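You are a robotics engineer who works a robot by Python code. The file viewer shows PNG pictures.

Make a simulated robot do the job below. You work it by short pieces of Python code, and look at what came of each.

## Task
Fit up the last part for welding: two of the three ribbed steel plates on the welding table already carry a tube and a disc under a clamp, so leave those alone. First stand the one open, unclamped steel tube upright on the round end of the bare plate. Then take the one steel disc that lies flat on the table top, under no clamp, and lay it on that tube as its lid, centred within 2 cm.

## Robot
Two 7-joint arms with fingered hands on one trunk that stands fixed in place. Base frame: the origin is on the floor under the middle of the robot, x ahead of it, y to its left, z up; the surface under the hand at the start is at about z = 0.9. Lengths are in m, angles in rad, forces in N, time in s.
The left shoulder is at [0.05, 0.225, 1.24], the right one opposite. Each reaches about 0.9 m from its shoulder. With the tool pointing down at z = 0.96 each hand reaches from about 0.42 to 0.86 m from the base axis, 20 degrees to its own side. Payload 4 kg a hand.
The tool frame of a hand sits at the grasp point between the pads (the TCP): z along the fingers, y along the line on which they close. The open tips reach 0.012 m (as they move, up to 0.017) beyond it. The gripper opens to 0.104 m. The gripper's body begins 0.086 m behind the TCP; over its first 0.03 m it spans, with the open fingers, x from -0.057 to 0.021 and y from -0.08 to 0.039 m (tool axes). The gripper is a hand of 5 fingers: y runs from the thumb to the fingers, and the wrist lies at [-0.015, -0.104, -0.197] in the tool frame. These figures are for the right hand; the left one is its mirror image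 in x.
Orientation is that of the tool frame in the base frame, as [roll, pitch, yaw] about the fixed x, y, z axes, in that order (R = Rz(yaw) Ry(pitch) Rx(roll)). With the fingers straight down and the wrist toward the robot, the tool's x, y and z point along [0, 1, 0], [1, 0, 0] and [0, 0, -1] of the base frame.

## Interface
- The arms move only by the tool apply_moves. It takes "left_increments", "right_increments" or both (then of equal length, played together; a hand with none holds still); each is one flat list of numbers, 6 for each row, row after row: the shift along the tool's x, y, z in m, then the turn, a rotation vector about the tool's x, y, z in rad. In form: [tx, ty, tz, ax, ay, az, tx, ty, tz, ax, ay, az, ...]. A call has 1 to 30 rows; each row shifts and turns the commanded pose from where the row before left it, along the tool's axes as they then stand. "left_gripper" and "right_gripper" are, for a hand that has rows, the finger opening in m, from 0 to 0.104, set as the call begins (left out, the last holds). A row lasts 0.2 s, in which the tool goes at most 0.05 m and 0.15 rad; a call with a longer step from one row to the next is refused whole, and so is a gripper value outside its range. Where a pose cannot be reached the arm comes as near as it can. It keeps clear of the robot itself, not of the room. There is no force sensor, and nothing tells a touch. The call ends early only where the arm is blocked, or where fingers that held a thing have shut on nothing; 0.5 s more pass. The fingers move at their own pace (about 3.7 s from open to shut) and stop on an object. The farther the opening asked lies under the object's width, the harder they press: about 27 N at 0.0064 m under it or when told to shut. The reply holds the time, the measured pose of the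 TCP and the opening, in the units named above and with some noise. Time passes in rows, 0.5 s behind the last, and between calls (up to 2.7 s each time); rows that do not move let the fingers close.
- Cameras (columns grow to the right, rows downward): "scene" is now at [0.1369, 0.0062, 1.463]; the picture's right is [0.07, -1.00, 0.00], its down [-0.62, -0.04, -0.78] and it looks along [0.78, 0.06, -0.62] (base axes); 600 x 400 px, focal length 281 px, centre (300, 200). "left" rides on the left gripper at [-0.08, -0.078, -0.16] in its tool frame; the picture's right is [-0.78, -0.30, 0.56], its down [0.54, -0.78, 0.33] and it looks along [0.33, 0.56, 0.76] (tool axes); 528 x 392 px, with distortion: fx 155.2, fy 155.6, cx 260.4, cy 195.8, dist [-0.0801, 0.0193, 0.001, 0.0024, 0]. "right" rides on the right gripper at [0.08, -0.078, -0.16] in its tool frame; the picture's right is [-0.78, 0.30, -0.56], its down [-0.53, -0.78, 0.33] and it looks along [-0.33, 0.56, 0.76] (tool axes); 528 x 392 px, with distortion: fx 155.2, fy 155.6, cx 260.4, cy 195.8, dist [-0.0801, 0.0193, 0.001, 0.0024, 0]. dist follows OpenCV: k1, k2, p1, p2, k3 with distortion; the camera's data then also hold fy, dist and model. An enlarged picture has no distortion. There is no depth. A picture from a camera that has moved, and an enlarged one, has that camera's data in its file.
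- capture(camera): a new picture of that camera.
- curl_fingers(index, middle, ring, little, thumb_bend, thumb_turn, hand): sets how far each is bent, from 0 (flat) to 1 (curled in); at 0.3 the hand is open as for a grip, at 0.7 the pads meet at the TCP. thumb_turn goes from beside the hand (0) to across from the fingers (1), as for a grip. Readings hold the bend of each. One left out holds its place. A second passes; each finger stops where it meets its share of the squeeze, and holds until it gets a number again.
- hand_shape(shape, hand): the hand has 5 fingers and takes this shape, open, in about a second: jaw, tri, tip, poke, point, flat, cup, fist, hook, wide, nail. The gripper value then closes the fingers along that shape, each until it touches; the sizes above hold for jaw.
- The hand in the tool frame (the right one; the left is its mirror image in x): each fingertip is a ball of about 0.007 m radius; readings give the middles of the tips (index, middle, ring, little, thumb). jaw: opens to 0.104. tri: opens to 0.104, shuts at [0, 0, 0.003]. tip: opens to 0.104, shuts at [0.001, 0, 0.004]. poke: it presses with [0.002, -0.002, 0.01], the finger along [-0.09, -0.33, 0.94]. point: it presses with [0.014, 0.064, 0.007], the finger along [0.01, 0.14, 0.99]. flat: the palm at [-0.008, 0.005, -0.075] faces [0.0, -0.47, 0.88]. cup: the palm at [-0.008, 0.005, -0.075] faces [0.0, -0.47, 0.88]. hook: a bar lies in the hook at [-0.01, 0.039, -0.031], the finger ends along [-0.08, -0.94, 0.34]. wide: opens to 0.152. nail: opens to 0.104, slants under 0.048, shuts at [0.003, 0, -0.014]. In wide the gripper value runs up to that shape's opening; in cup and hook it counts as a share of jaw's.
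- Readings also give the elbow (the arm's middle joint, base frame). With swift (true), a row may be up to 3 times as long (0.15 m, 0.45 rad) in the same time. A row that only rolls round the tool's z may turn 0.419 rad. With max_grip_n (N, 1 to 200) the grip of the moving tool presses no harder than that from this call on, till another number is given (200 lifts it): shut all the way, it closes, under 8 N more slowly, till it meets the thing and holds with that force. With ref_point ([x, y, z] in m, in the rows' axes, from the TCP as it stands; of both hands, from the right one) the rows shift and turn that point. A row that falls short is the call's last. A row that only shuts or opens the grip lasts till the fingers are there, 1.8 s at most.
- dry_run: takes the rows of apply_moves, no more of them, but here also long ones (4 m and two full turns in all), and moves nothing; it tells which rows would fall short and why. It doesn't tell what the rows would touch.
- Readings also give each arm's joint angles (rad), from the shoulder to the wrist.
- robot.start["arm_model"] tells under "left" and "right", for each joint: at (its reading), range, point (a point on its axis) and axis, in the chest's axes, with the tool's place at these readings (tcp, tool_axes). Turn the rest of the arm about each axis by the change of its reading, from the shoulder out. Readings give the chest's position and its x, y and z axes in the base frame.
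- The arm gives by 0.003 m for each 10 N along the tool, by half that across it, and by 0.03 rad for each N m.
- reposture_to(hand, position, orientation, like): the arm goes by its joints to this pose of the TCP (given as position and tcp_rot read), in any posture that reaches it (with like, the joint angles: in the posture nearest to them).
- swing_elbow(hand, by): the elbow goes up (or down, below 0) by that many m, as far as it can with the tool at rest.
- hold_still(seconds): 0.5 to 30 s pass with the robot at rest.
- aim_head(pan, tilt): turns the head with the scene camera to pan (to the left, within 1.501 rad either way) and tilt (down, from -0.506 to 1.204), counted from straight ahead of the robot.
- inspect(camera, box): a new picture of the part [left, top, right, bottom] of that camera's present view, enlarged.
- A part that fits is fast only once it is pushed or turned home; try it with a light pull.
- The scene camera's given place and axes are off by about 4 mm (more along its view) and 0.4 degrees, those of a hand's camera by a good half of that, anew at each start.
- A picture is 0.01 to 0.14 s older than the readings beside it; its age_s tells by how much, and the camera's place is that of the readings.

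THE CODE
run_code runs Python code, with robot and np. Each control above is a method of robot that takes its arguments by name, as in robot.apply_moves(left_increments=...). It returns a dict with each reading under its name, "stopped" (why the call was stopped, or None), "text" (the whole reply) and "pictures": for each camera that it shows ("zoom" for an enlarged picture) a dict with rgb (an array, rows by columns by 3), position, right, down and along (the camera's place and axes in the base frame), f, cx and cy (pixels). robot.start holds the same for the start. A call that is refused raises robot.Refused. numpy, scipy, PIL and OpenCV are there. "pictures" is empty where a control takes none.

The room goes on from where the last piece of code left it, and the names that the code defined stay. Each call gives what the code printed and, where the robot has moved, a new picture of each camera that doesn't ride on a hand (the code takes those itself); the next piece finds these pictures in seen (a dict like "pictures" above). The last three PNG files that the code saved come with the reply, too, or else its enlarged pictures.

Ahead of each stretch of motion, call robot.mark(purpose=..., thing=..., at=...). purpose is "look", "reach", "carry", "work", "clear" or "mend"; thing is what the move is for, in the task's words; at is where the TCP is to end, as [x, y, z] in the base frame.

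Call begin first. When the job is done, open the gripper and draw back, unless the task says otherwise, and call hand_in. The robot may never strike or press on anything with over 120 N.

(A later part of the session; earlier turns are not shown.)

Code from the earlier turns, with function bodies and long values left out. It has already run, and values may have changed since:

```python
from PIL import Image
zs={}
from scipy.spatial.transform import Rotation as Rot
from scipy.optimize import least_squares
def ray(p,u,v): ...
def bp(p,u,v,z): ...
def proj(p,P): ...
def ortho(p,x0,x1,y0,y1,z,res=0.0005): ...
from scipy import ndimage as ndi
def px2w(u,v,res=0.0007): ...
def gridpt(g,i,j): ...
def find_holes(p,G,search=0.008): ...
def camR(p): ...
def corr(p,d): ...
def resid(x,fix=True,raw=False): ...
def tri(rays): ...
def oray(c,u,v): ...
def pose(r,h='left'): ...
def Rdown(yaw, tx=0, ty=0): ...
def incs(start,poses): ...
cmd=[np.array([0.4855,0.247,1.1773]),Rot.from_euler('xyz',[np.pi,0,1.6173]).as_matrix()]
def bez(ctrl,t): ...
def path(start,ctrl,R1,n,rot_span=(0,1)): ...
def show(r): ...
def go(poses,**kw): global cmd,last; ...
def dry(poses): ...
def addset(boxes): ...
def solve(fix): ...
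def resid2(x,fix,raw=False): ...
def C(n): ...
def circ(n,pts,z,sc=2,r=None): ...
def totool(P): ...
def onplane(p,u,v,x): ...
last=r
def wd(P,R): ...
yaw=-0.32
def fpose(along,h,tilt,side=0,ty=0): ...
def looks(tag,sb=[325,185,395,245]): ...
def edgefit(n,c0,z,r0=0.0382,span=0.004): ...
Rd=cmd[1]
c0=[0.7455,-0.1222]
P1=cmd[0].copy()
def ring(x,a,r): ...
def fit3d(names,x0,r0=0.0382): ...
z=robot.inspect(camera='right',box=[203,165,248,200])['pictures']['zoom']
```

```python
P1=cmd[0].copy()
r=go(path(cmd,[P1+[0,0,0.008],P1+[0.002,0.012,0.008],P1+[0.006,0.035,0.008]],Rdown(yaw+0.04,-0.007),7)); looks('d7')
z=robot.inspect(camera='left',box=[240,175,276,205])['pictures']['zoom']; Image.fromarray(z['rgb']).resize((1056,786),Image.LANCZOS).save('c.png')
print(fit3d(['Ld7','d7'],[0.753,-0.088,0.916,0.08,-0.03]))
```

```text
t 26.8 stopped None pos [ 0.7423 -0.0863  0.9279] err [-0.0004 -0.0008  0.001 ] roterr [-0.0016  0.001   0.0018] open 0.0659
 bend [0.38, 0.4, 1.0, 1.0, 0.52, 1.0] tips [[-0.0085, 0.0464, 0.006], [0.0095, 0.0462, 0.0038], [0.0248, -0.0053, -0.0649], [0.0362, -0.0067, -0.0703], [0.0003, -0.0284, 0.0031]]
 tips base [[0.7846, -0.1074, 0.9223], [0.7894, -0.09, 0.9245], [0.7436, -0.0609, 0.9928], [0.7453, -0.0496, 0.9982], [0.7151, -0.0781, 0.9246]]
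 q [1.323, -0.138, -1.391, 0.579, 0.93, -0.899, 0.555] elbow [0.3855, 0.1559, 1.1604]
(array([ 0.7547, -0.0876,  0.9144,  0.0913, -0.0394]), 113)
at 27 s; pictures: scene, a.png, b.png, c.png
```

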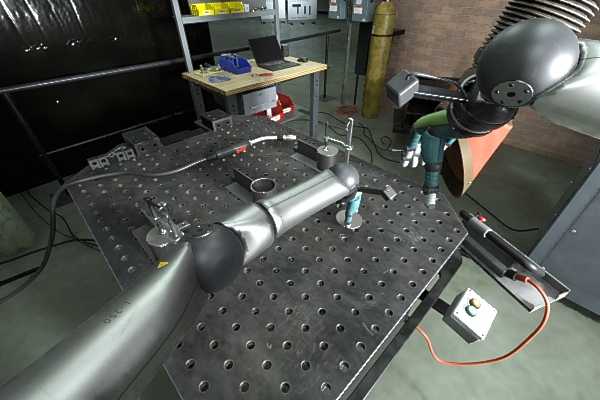

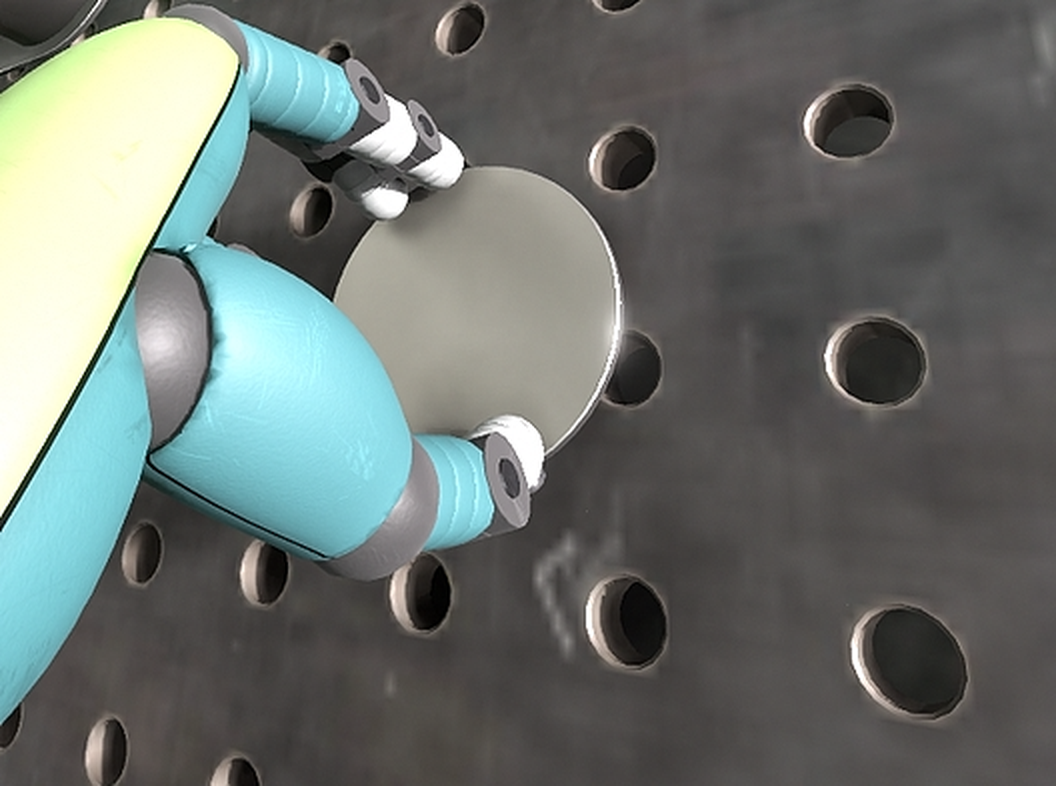

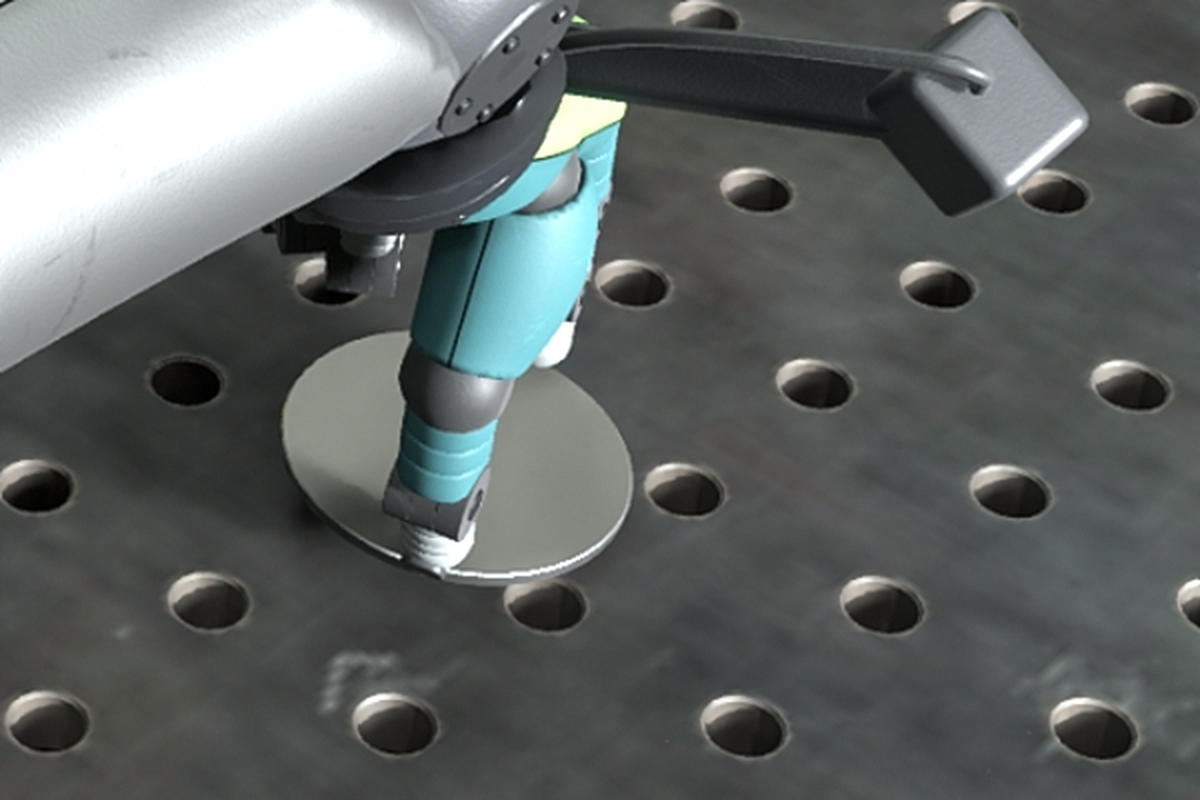

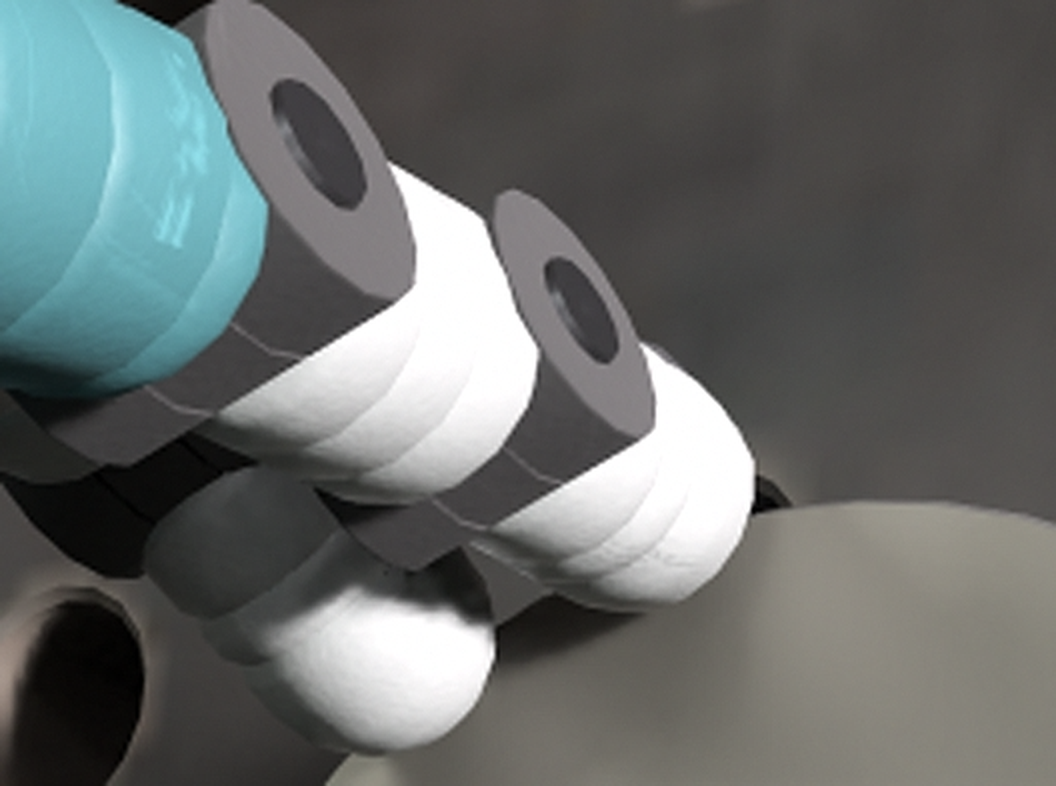

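```python
z=robot.inspect(camera='scene',box=[235,168,295,218])['pictures']['zoom']; zs['t2']=z; Image.fromarray(z['rgb']).resize((1200,800),Image.LANCZOS).save('a.png')
print('rim',edgefit('t2',[0.827,0.174],0.971,r0=0.0385,span=0.003),edgefit('Lp3',[0.827,0.174],0.971,r0=0.0385,span=0.003))
Image.fromarray(np.hstack([ortho(C('t2'),0.767,0.887,0.114,0.234,zz,0.00025) for zz in [0.971,0.904]])).save('b.png')
p0,R0=pose(last)
x,n=fit3d(['Ld7'],[0.753,-0.088,0.916,0.08,-0.03]); print(x,n,totool(x[:3]),R0.T@Rot.from_rotvec([x[3],x[4],0]).apply([0,0,1]))
x=np.array([0.7547,-0.0876,0.9144,0.0913,-0.0394]); print(totool(x[:3]),R0.T@Rot.from_rotvec([x[3],x[4],0]).apply([0,0,1]))
```

```text
rim (array([0.8265, 0.1728, 0.0387]), 85) (array([0.8272, 0.1733, 0.0379]), 45)
[ 0.7545 -0.0882  0.9148  0.0971 -0.0394] 63 [0.00155444 0.01213413 0.01320631] [-0.10304133 -0.0022777  -0.99467447]
[0.00218599 0.01215595 0.01360715] [-0.0974977  -0.0038852  -0.99522817]
at 27 s; pictures: a.png, b.png
```

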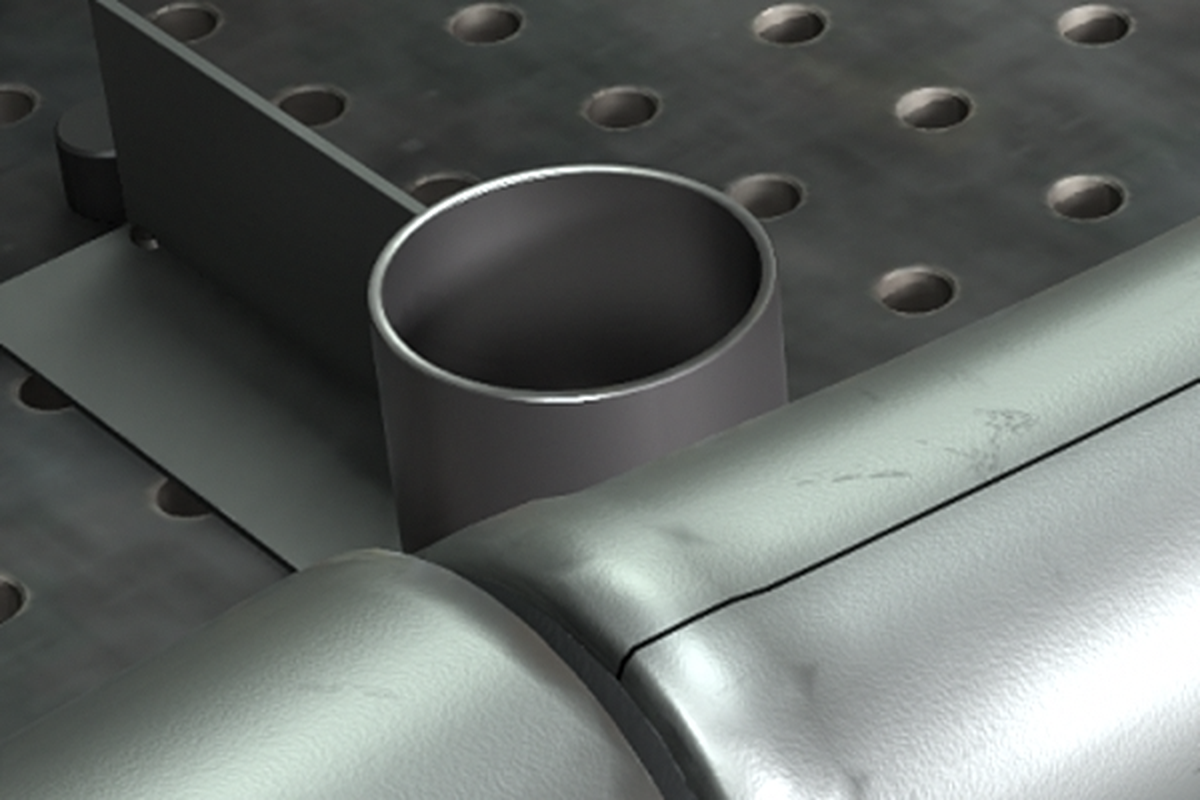

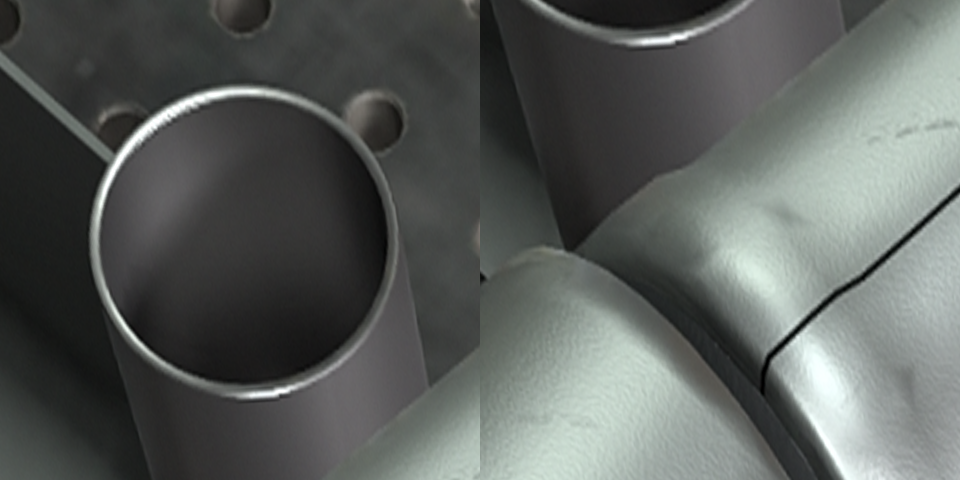

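```python
dt=np.array([0.001,0.011,0.012]); Rl=Rdown(0.05,0.0,-0.098)
print(Rl@np.array([-0.1,-0.003,-0.995]))
tc=np.array([0.8267,0.173,0.975])
Pl=tc-Rl@dt; Ph=Pl+[-0.0005,0,0.010]
pp=path(cmd,[[0.757,-0.02,0.94],[0.77,0.02,1.02],[0.805,0.14,1.012],Ph],Rl,15)
for p,R in pp:
    c=p+R@dt; print(c.round(3),round(np.linalg.norm(c[:2]-tc[:2]),3),round(wd(p,R),3))
d=robot.dry_run(left_increments=incs(cmd,pp+[(Pl,Rl)])); print(d['text'])
if 'every row is in reach' in d['text']:
    robot.mark(purpose='carry',thing='steel disc',at=[float(v) for v in Pl])
    r=go(pp); looks('d8',[235,168,295,218])
    print(fit3d(['Ld8','d8'],[0.827,0.173,0.985,0,0]))
```

```text
[-0.00288799 -0.00231342  1.00001015]
[ 0.754 -0.085  0.916] 0.268 0.663
[ 0.756 -0.076  0.918] 0.259 0.661
[ 0.759 -0.062  0.924] 0.245 0.657
[ 0.764 -0.045  0.933] 0.227 0.653
[ 0.769 -0.024  0.945] 0.206 0.649
[ 0.775 -0.001  0.959] 0.182 0.646
[0.783 0.024 0.971] 0.155 0.644
[0.79  0.051 0.982] 0.127 0.644
[0.798 0.079 0.989] 0.098 0.646
[0.806 0.105 0.993] 0.071 0.649
[0.813 0.128 0.993] 0.047 0.652
[0.819 0.147 0.992] 0.027 0.656
[0.823 0.162 0.989] 0.012 0.659
[0.825 0.17  0.986] 0.003 0.662
[0.826 0.173 0.985] 0.0 0.662
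every row is in reach
left fingertips at the last pose, as now bent (base frame): [[0.863, 0.166, 0.982], [0.862, 0.183, 0.982], [0.81, 0.203, 1.049], [0.808, 0.216, 1.053], [0.788, 0.171, 0.984]]
t 30.3 stopped None pos [0.8165 0.1733 0.9953] err [ 0.0013  0.0007 -0.0017] roterr [-0.0016  0.002  -0.0002] open 0.0659
 bend [0.38, 0.4, 1.0, 1.0, 0.52, 1.0] tips [[-0.0085, 0.0464, 0.006], [0.0095, 0.0462, 0.0038], [0.0248, -0.0053, -0.0649], [0.0362, -0.0067, -0.0703], [0.0003, -0.0284, 0.0031]]
 tips base [[0.8633, 0.1666, 0.9902], [0.8622, 0.1847, 0.9907], [0.8096, 0.2039, 1.0575], [0.8076, 0.2157, 1.0618], [0.7881, 0.1719, 0.9921]]
 q [1.412, 0.239, -1.269, 0.593, 1.082, -0.956, 0.466] elbow [0.3899, 0.289, 1.1919]
(array([ 0.8276,  0.1733,  0.9822,  0.0141, -0.0429]), 88)
at 30 s; pictures: scene, a.png, b.png
```

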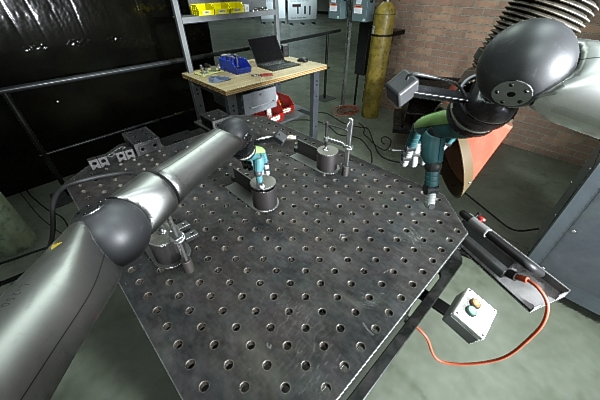

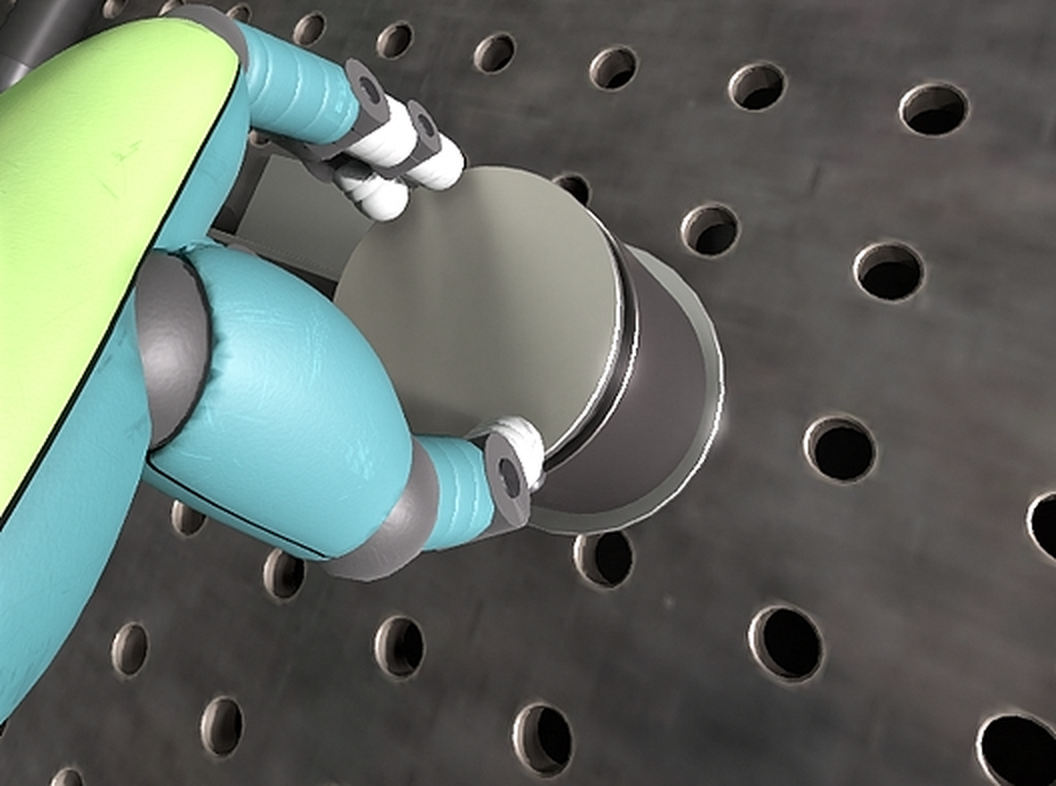

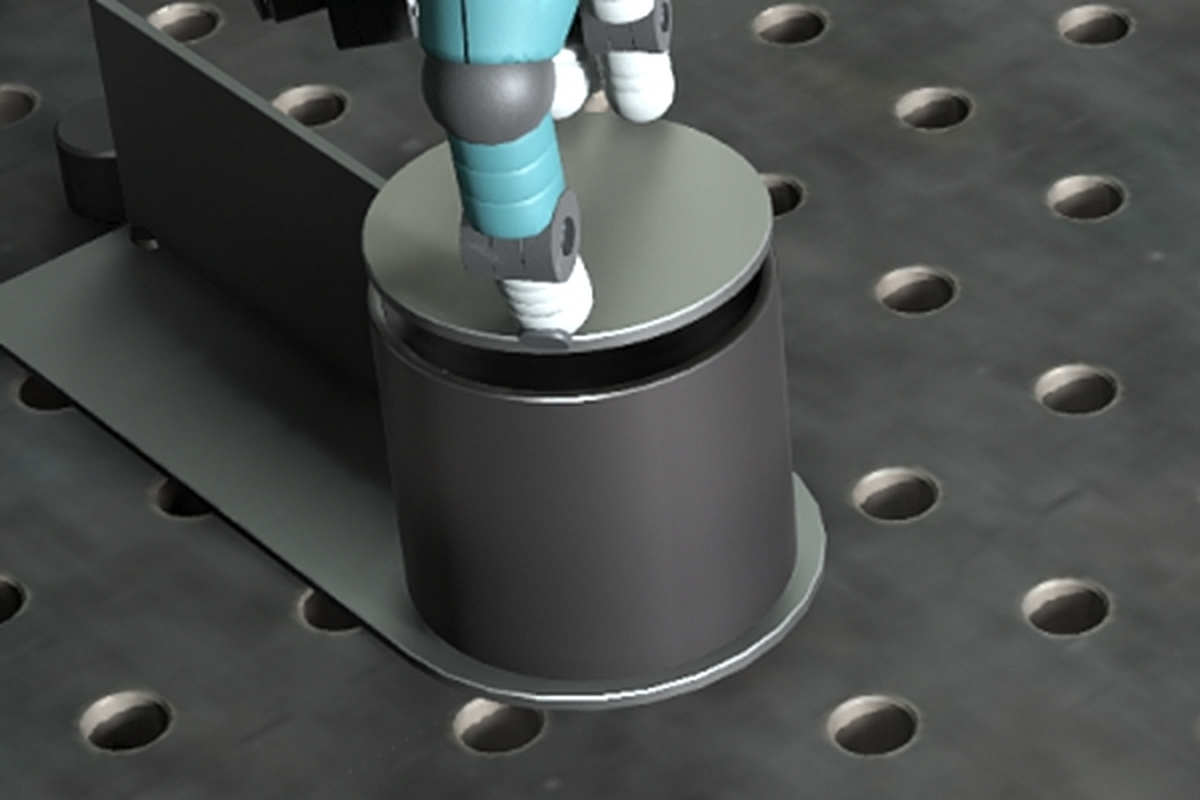

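```python
Pe=cmd[0]+[-0.0004,0,-0.008]
robot.mark(purpose='carry',thing='steel disc',at=[float(v) for v in Pe])
r=go(path(cmd,[Pe],Rl,4)); looks('d9',[235,168,295,218])
print(fit3d(['Ld9','d9'],[0.827,0.173,0.975,0,0]))
```

```text
t 31.2 stopped None pos [0.8159 0.171  0.989 ] err [ 0.0011 -0.0016 -0.    ] roterr [-0.0016  0.002  -0.0002] open 0.0659
 bend [0.38, 0.4, 1.0, 1.0, 0.52, 1.0] tips [[-0.0085, 0.0464, 0.006], [0.0095, 0.0462, 0.0038], [0.0248, -0.0053, -0.0649], [0.0362, -0.0067, -0.0703], [0.0003, -0.0284, 0.0031]]
 tips base [[0.8627, 0.1643, 0.9839], [0.8616, 0.1824, 0.9844], [0.809, 0.2016, 1.0512], [0.807, 0.2134, 1.0555], [0.7875, 0.1696, 0.9858]]
 q [1.403, 0.236, -1.269, 0.586, 1.077, -0.948, 0.464] elbow [0.3906, 0.2871, 1.1903]
(array([ 0.8262,  0.1728,  0.9771,  0.0446, -0.0422]), 81)
at 31 s; pictures: scene, a.png, b.png
```

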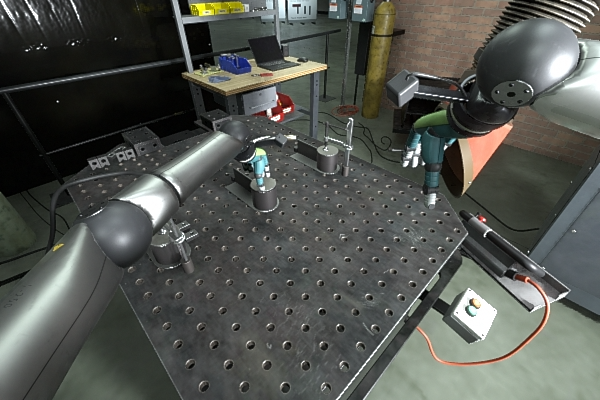

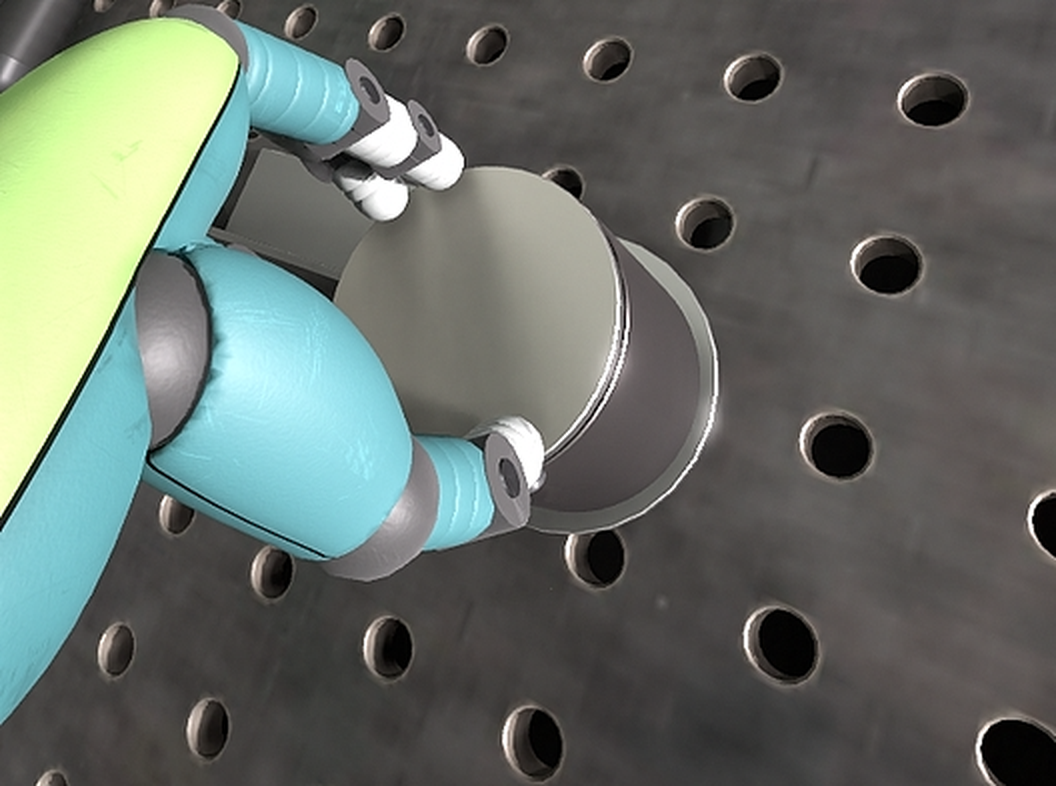

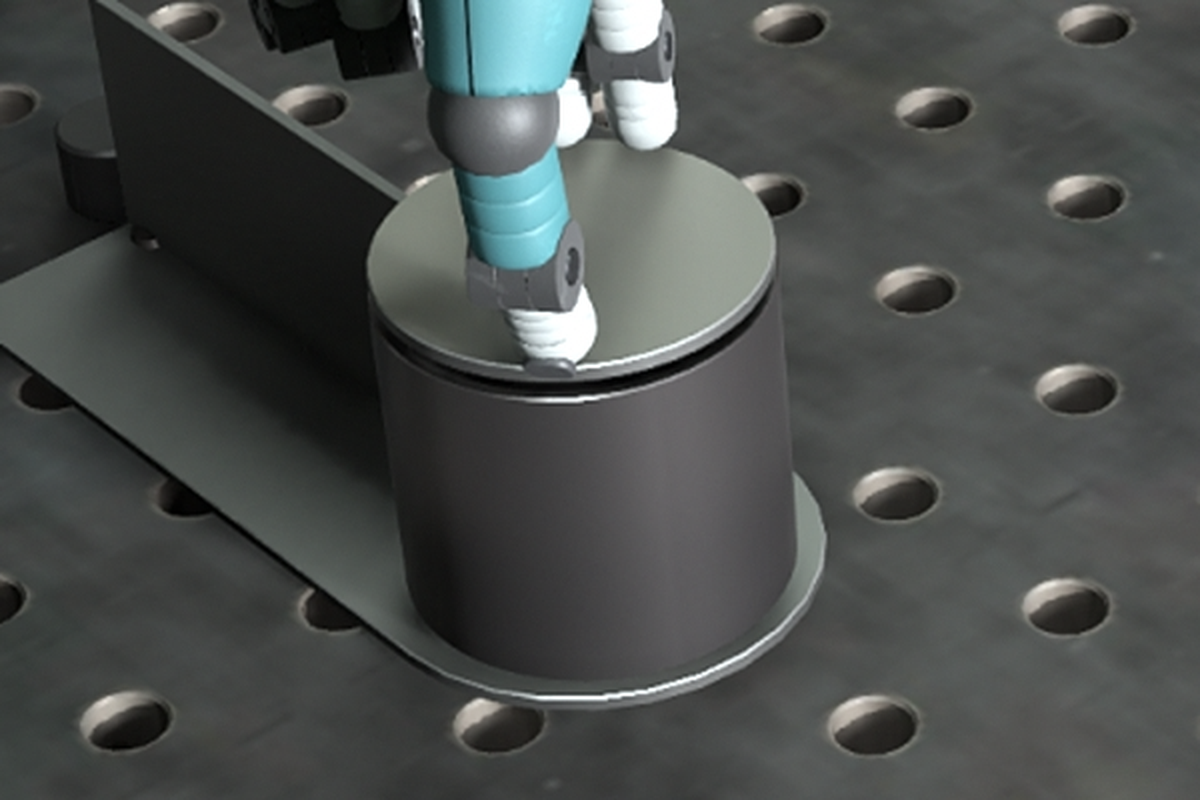

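```python
Pe=cmd[0]+[0,0.0005,-0.002]
robot.mark(purpose='carry',thing='steel disc',at=[float(v) for v in Pe])
r=go([(Pe,Rl)])
z=robot.inspect(camera='scene',box=[235,168,295,218])['pictures']['zoom']; Image.fromarray(z['rgb']).resize((1200,800),Image.LANCZOS).save('c.png')
robot.mark(purpose='clear',thing='steel disc',at=[float(v) for v in Pe+[0,0,0.012]])
r=go([(Pe+[0,0,h],Rl) for h in [0.0001,0.0005,0.0015,0.004,0.008,0.012]],left_gripper=0.104); looks('d10',[235,168,295,218])
print(edgefit('d10',[0.827,0.173],0.975),edgefit('Ld10',[0.827,0.173],0.975))
```

```text
t 31.8 stopped None pos [0.8155 0.1719 0.9869] err [ 0.0007 -0.0012 -0.0001] roterr [-0.0016  0.002  -0.0002] open 0.0659
 bend [0.38, 0.4, 1.0, 1.0, 0.52, 1.0] tips [[-0.0085, 0.0464, 0.006], [0.0095, 0.0462, 0.0038], [0.0248, -0.0053, -0.0649], [0.0362, -0.0067, -0.0703], [0.0003, -0.0284, 0.0031]]
 tips base [[0.8623, 0.1652, 0.9818], [0.8612, 0.1833, 0.9823], [0.8086, 0.2025, 1.0491], [0.8066, 0.2143, 1.0534], [0.7871, 0.1705, 0.9837]]
 q [1.398, 0.241, -1.271, 0.597, 1.073, -0.946, 0.473] elbow [0.3903, 0.2891, 1.1839]
t 34.5 stopped None pos [0.8151 0.1733 0.9989] err [ 0.0003  0.0002 -0.0001] roterr [-0.0016  0.002  -0.0002] open 0.1042
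 bend [0.3, 0.3, 0.95, 0.96, 0.3, 0.97] tips [[-0.0086, 0.0575, 0.0033], [0.0097, 0.0591, 0.0037], [0.0253, -0.0069, -0.056], [0.037, -0.0082, -0.0615], [0.0001, -0.0596, 0.0022]]
 tips base [[0.873, 0.1673, 0.9965], [0.8737, 0.1856, 0.9944], [0.8066, 0.2035, 1.0522], [0.8047, 0.2156, 1.0566], [0.7556, 0.1702, 0.9966]]
 q [1.412, 0.248, -1.264, 0.611, 1.073, -0.967, 0.473] elbow [0.3925, 0.2949, 1.1923]
(array([0.8219, 0.1722, 0.0384]), 63) (array([0.8242, 0.1734, 0.0388]), 56)
at 34 s; pictures: scene, c.png, a.png, b.png
```

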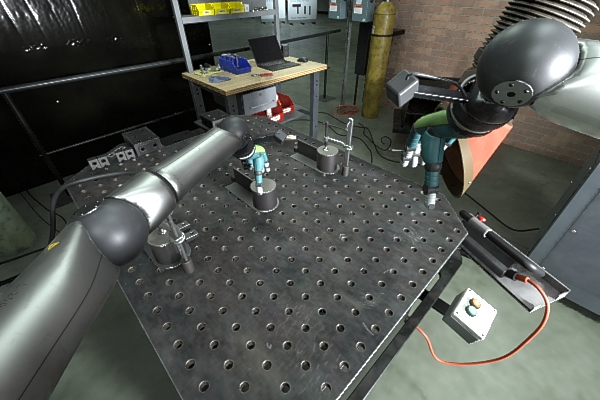

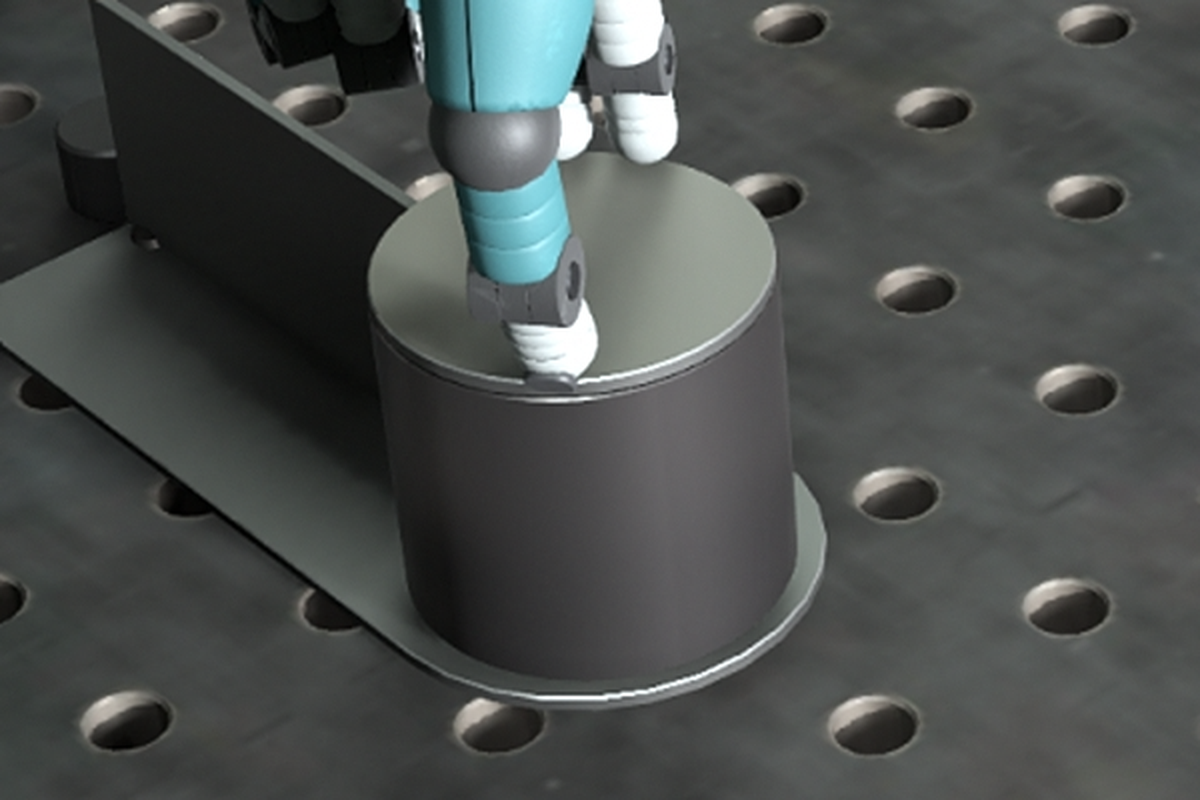

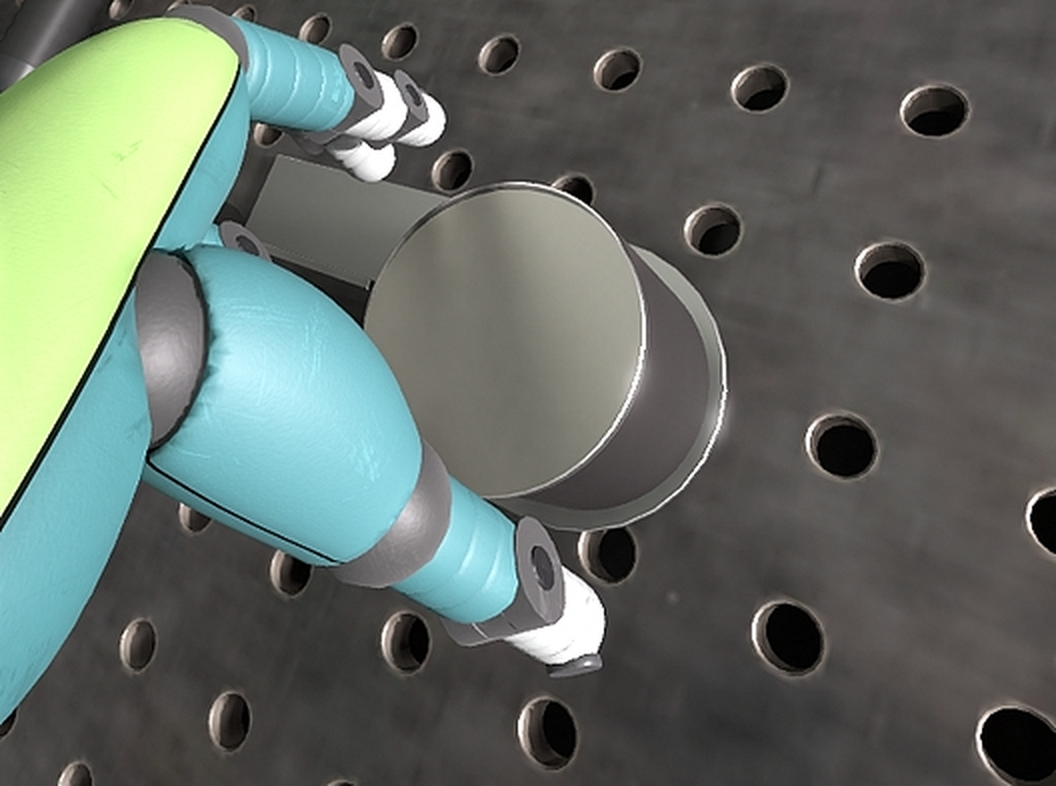

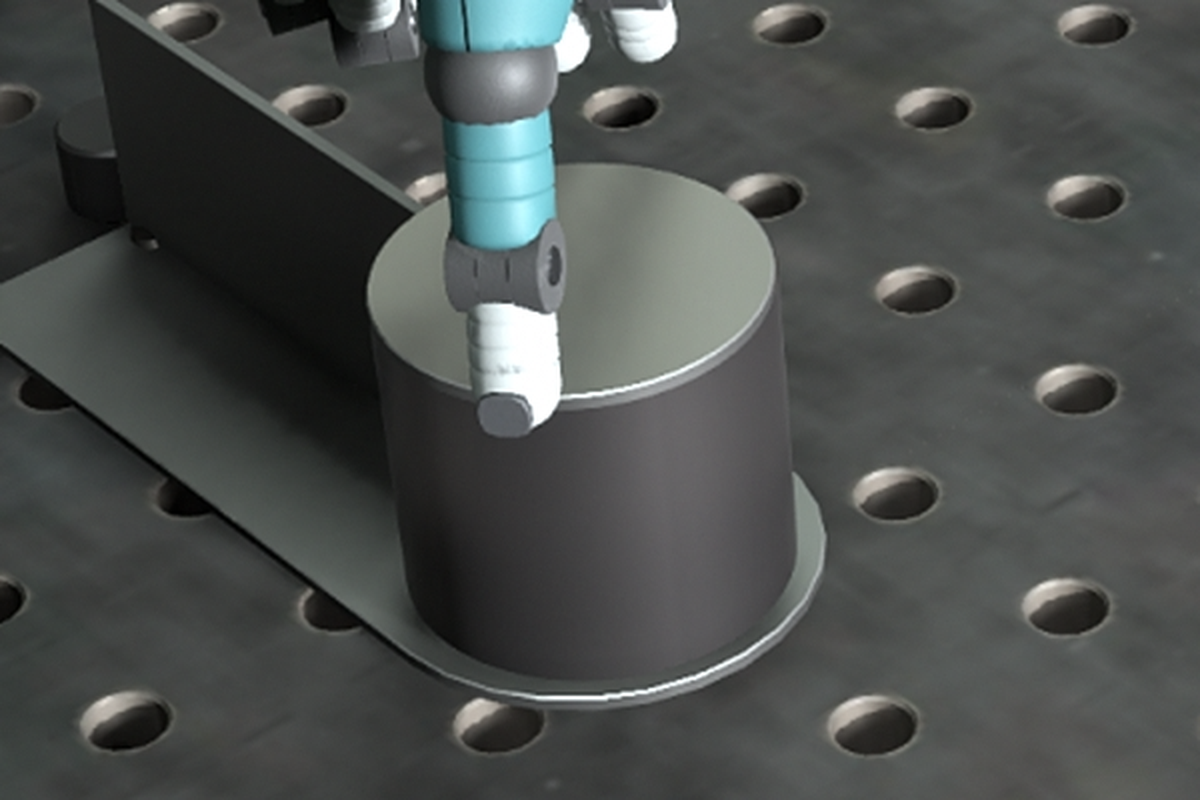

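```python
Pf=[0.70,0.19,1.16]
robot.mark(purpose='clear',thing='steel disc',at=Pf)
pp=path(cmd,[[0.81,0.174,1.09],Pf],Rdown(0.05),8)
r=go(pp)
z=robot.inspect(camera='scene',box=[215,155,295,225])['pictures']['zoom']; zs['f']=z; Image.fromarray(np.vstack([zs['plate']['rgb'],z['rgb']])).save('a.png')
print(edgefit('f',[0.824,0.173],0.9745))
z=robot.inspect(camera='scene',box=[120,150,220,280])['pictures']['zoom']; Image.fromarray(np.vstack([zs['Lhand2']['rgb'],z['rgb']])).save('b.png')
z=robot.inspect(camera='scene',box=[285,115,375,185])['pictures']['zoom']; Image.fromarray(np.vstack([zs['done1']['rgb'],z['rgb']])).save('c.png')
```

```text
t 36.5 stopped None pos [0.7011 0.188  1.1591] err [ 0.0011 -0.002  -0.0009] roterr [-0.0006 -0.001   0.0028] open 0.1042
 bend [0.3, 0.3, 0.95, 0.96, 0.3, 0.97] tips [[-0.0086, 0.0575, 0.0033], [0.0097, 0.0591, 0.0037], [0.0253, -0.0069, -0.056], [0.037, -0.0082, -0.0615], [0.0001, -0.0596, 0.0022]]
 tips base [[0.7589, 0.1821, 1.1558], [0.7597, 0.2005, 1.1554], [0.693, 0.213, 1.2151], [0.6911, 0.2246, 1.2206], [0.6416, 0.1853, 1.1569]]
 q [1.616, 0.581, -1.293, 1.339, 1.082, -1.408, 0.773] elbow [0.3546, 0.4025, 1.2619]
(array([0.8224, 0.1724, 0.0385]), 117)
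at 36 s; pictures: scene, a.png, b.png, c.png
```

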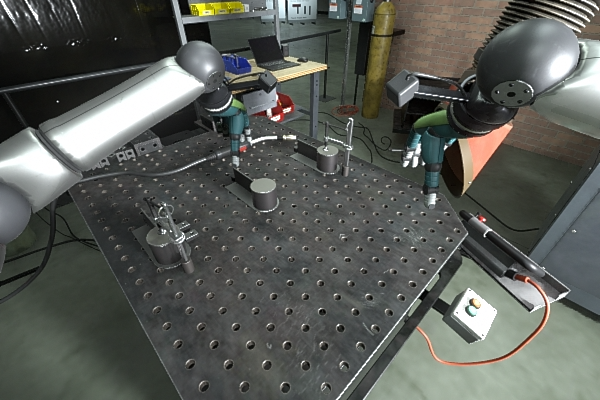

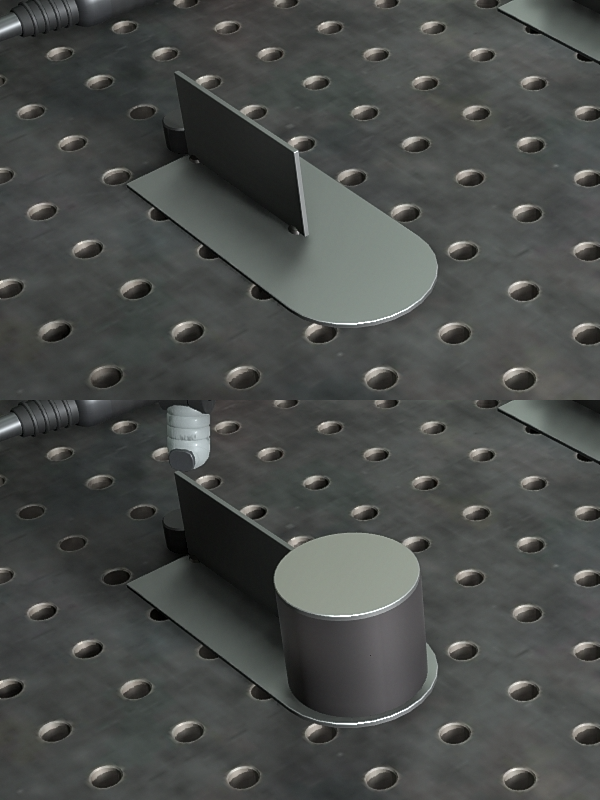

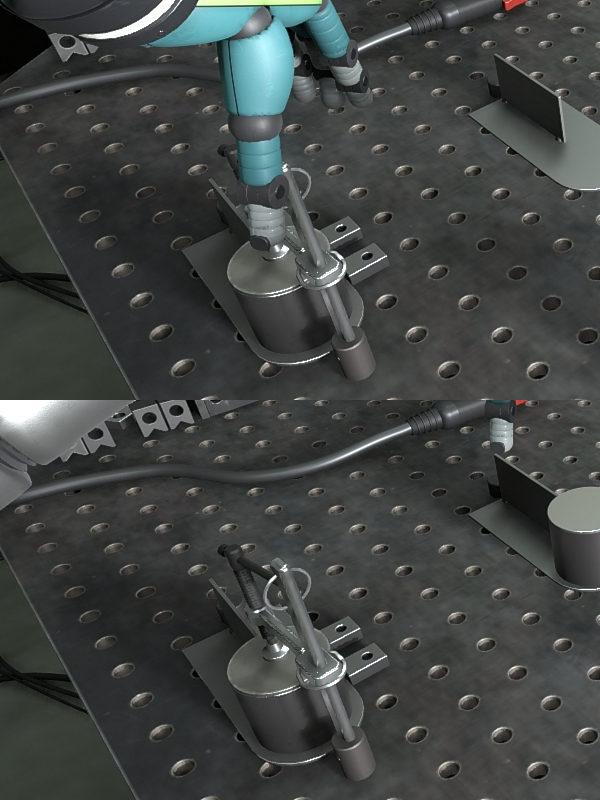

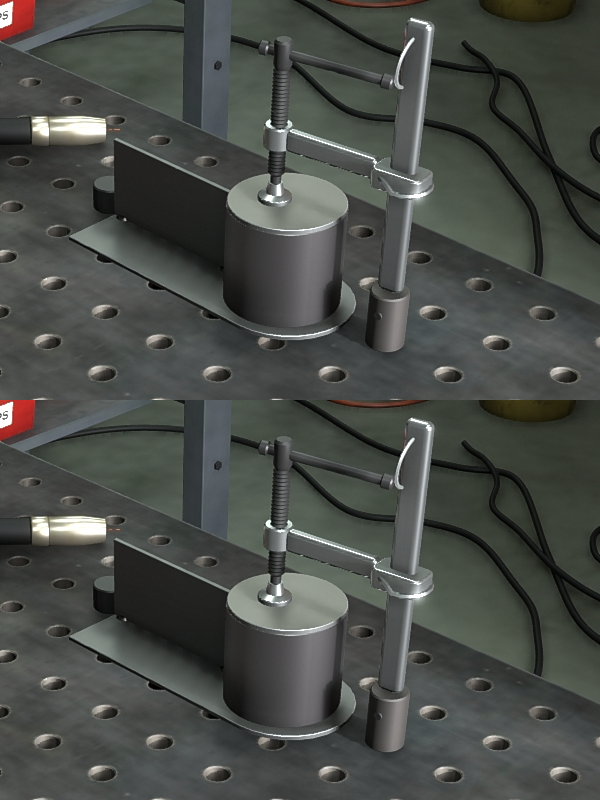

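Request:
hand_in()

```text
Handed in.
```

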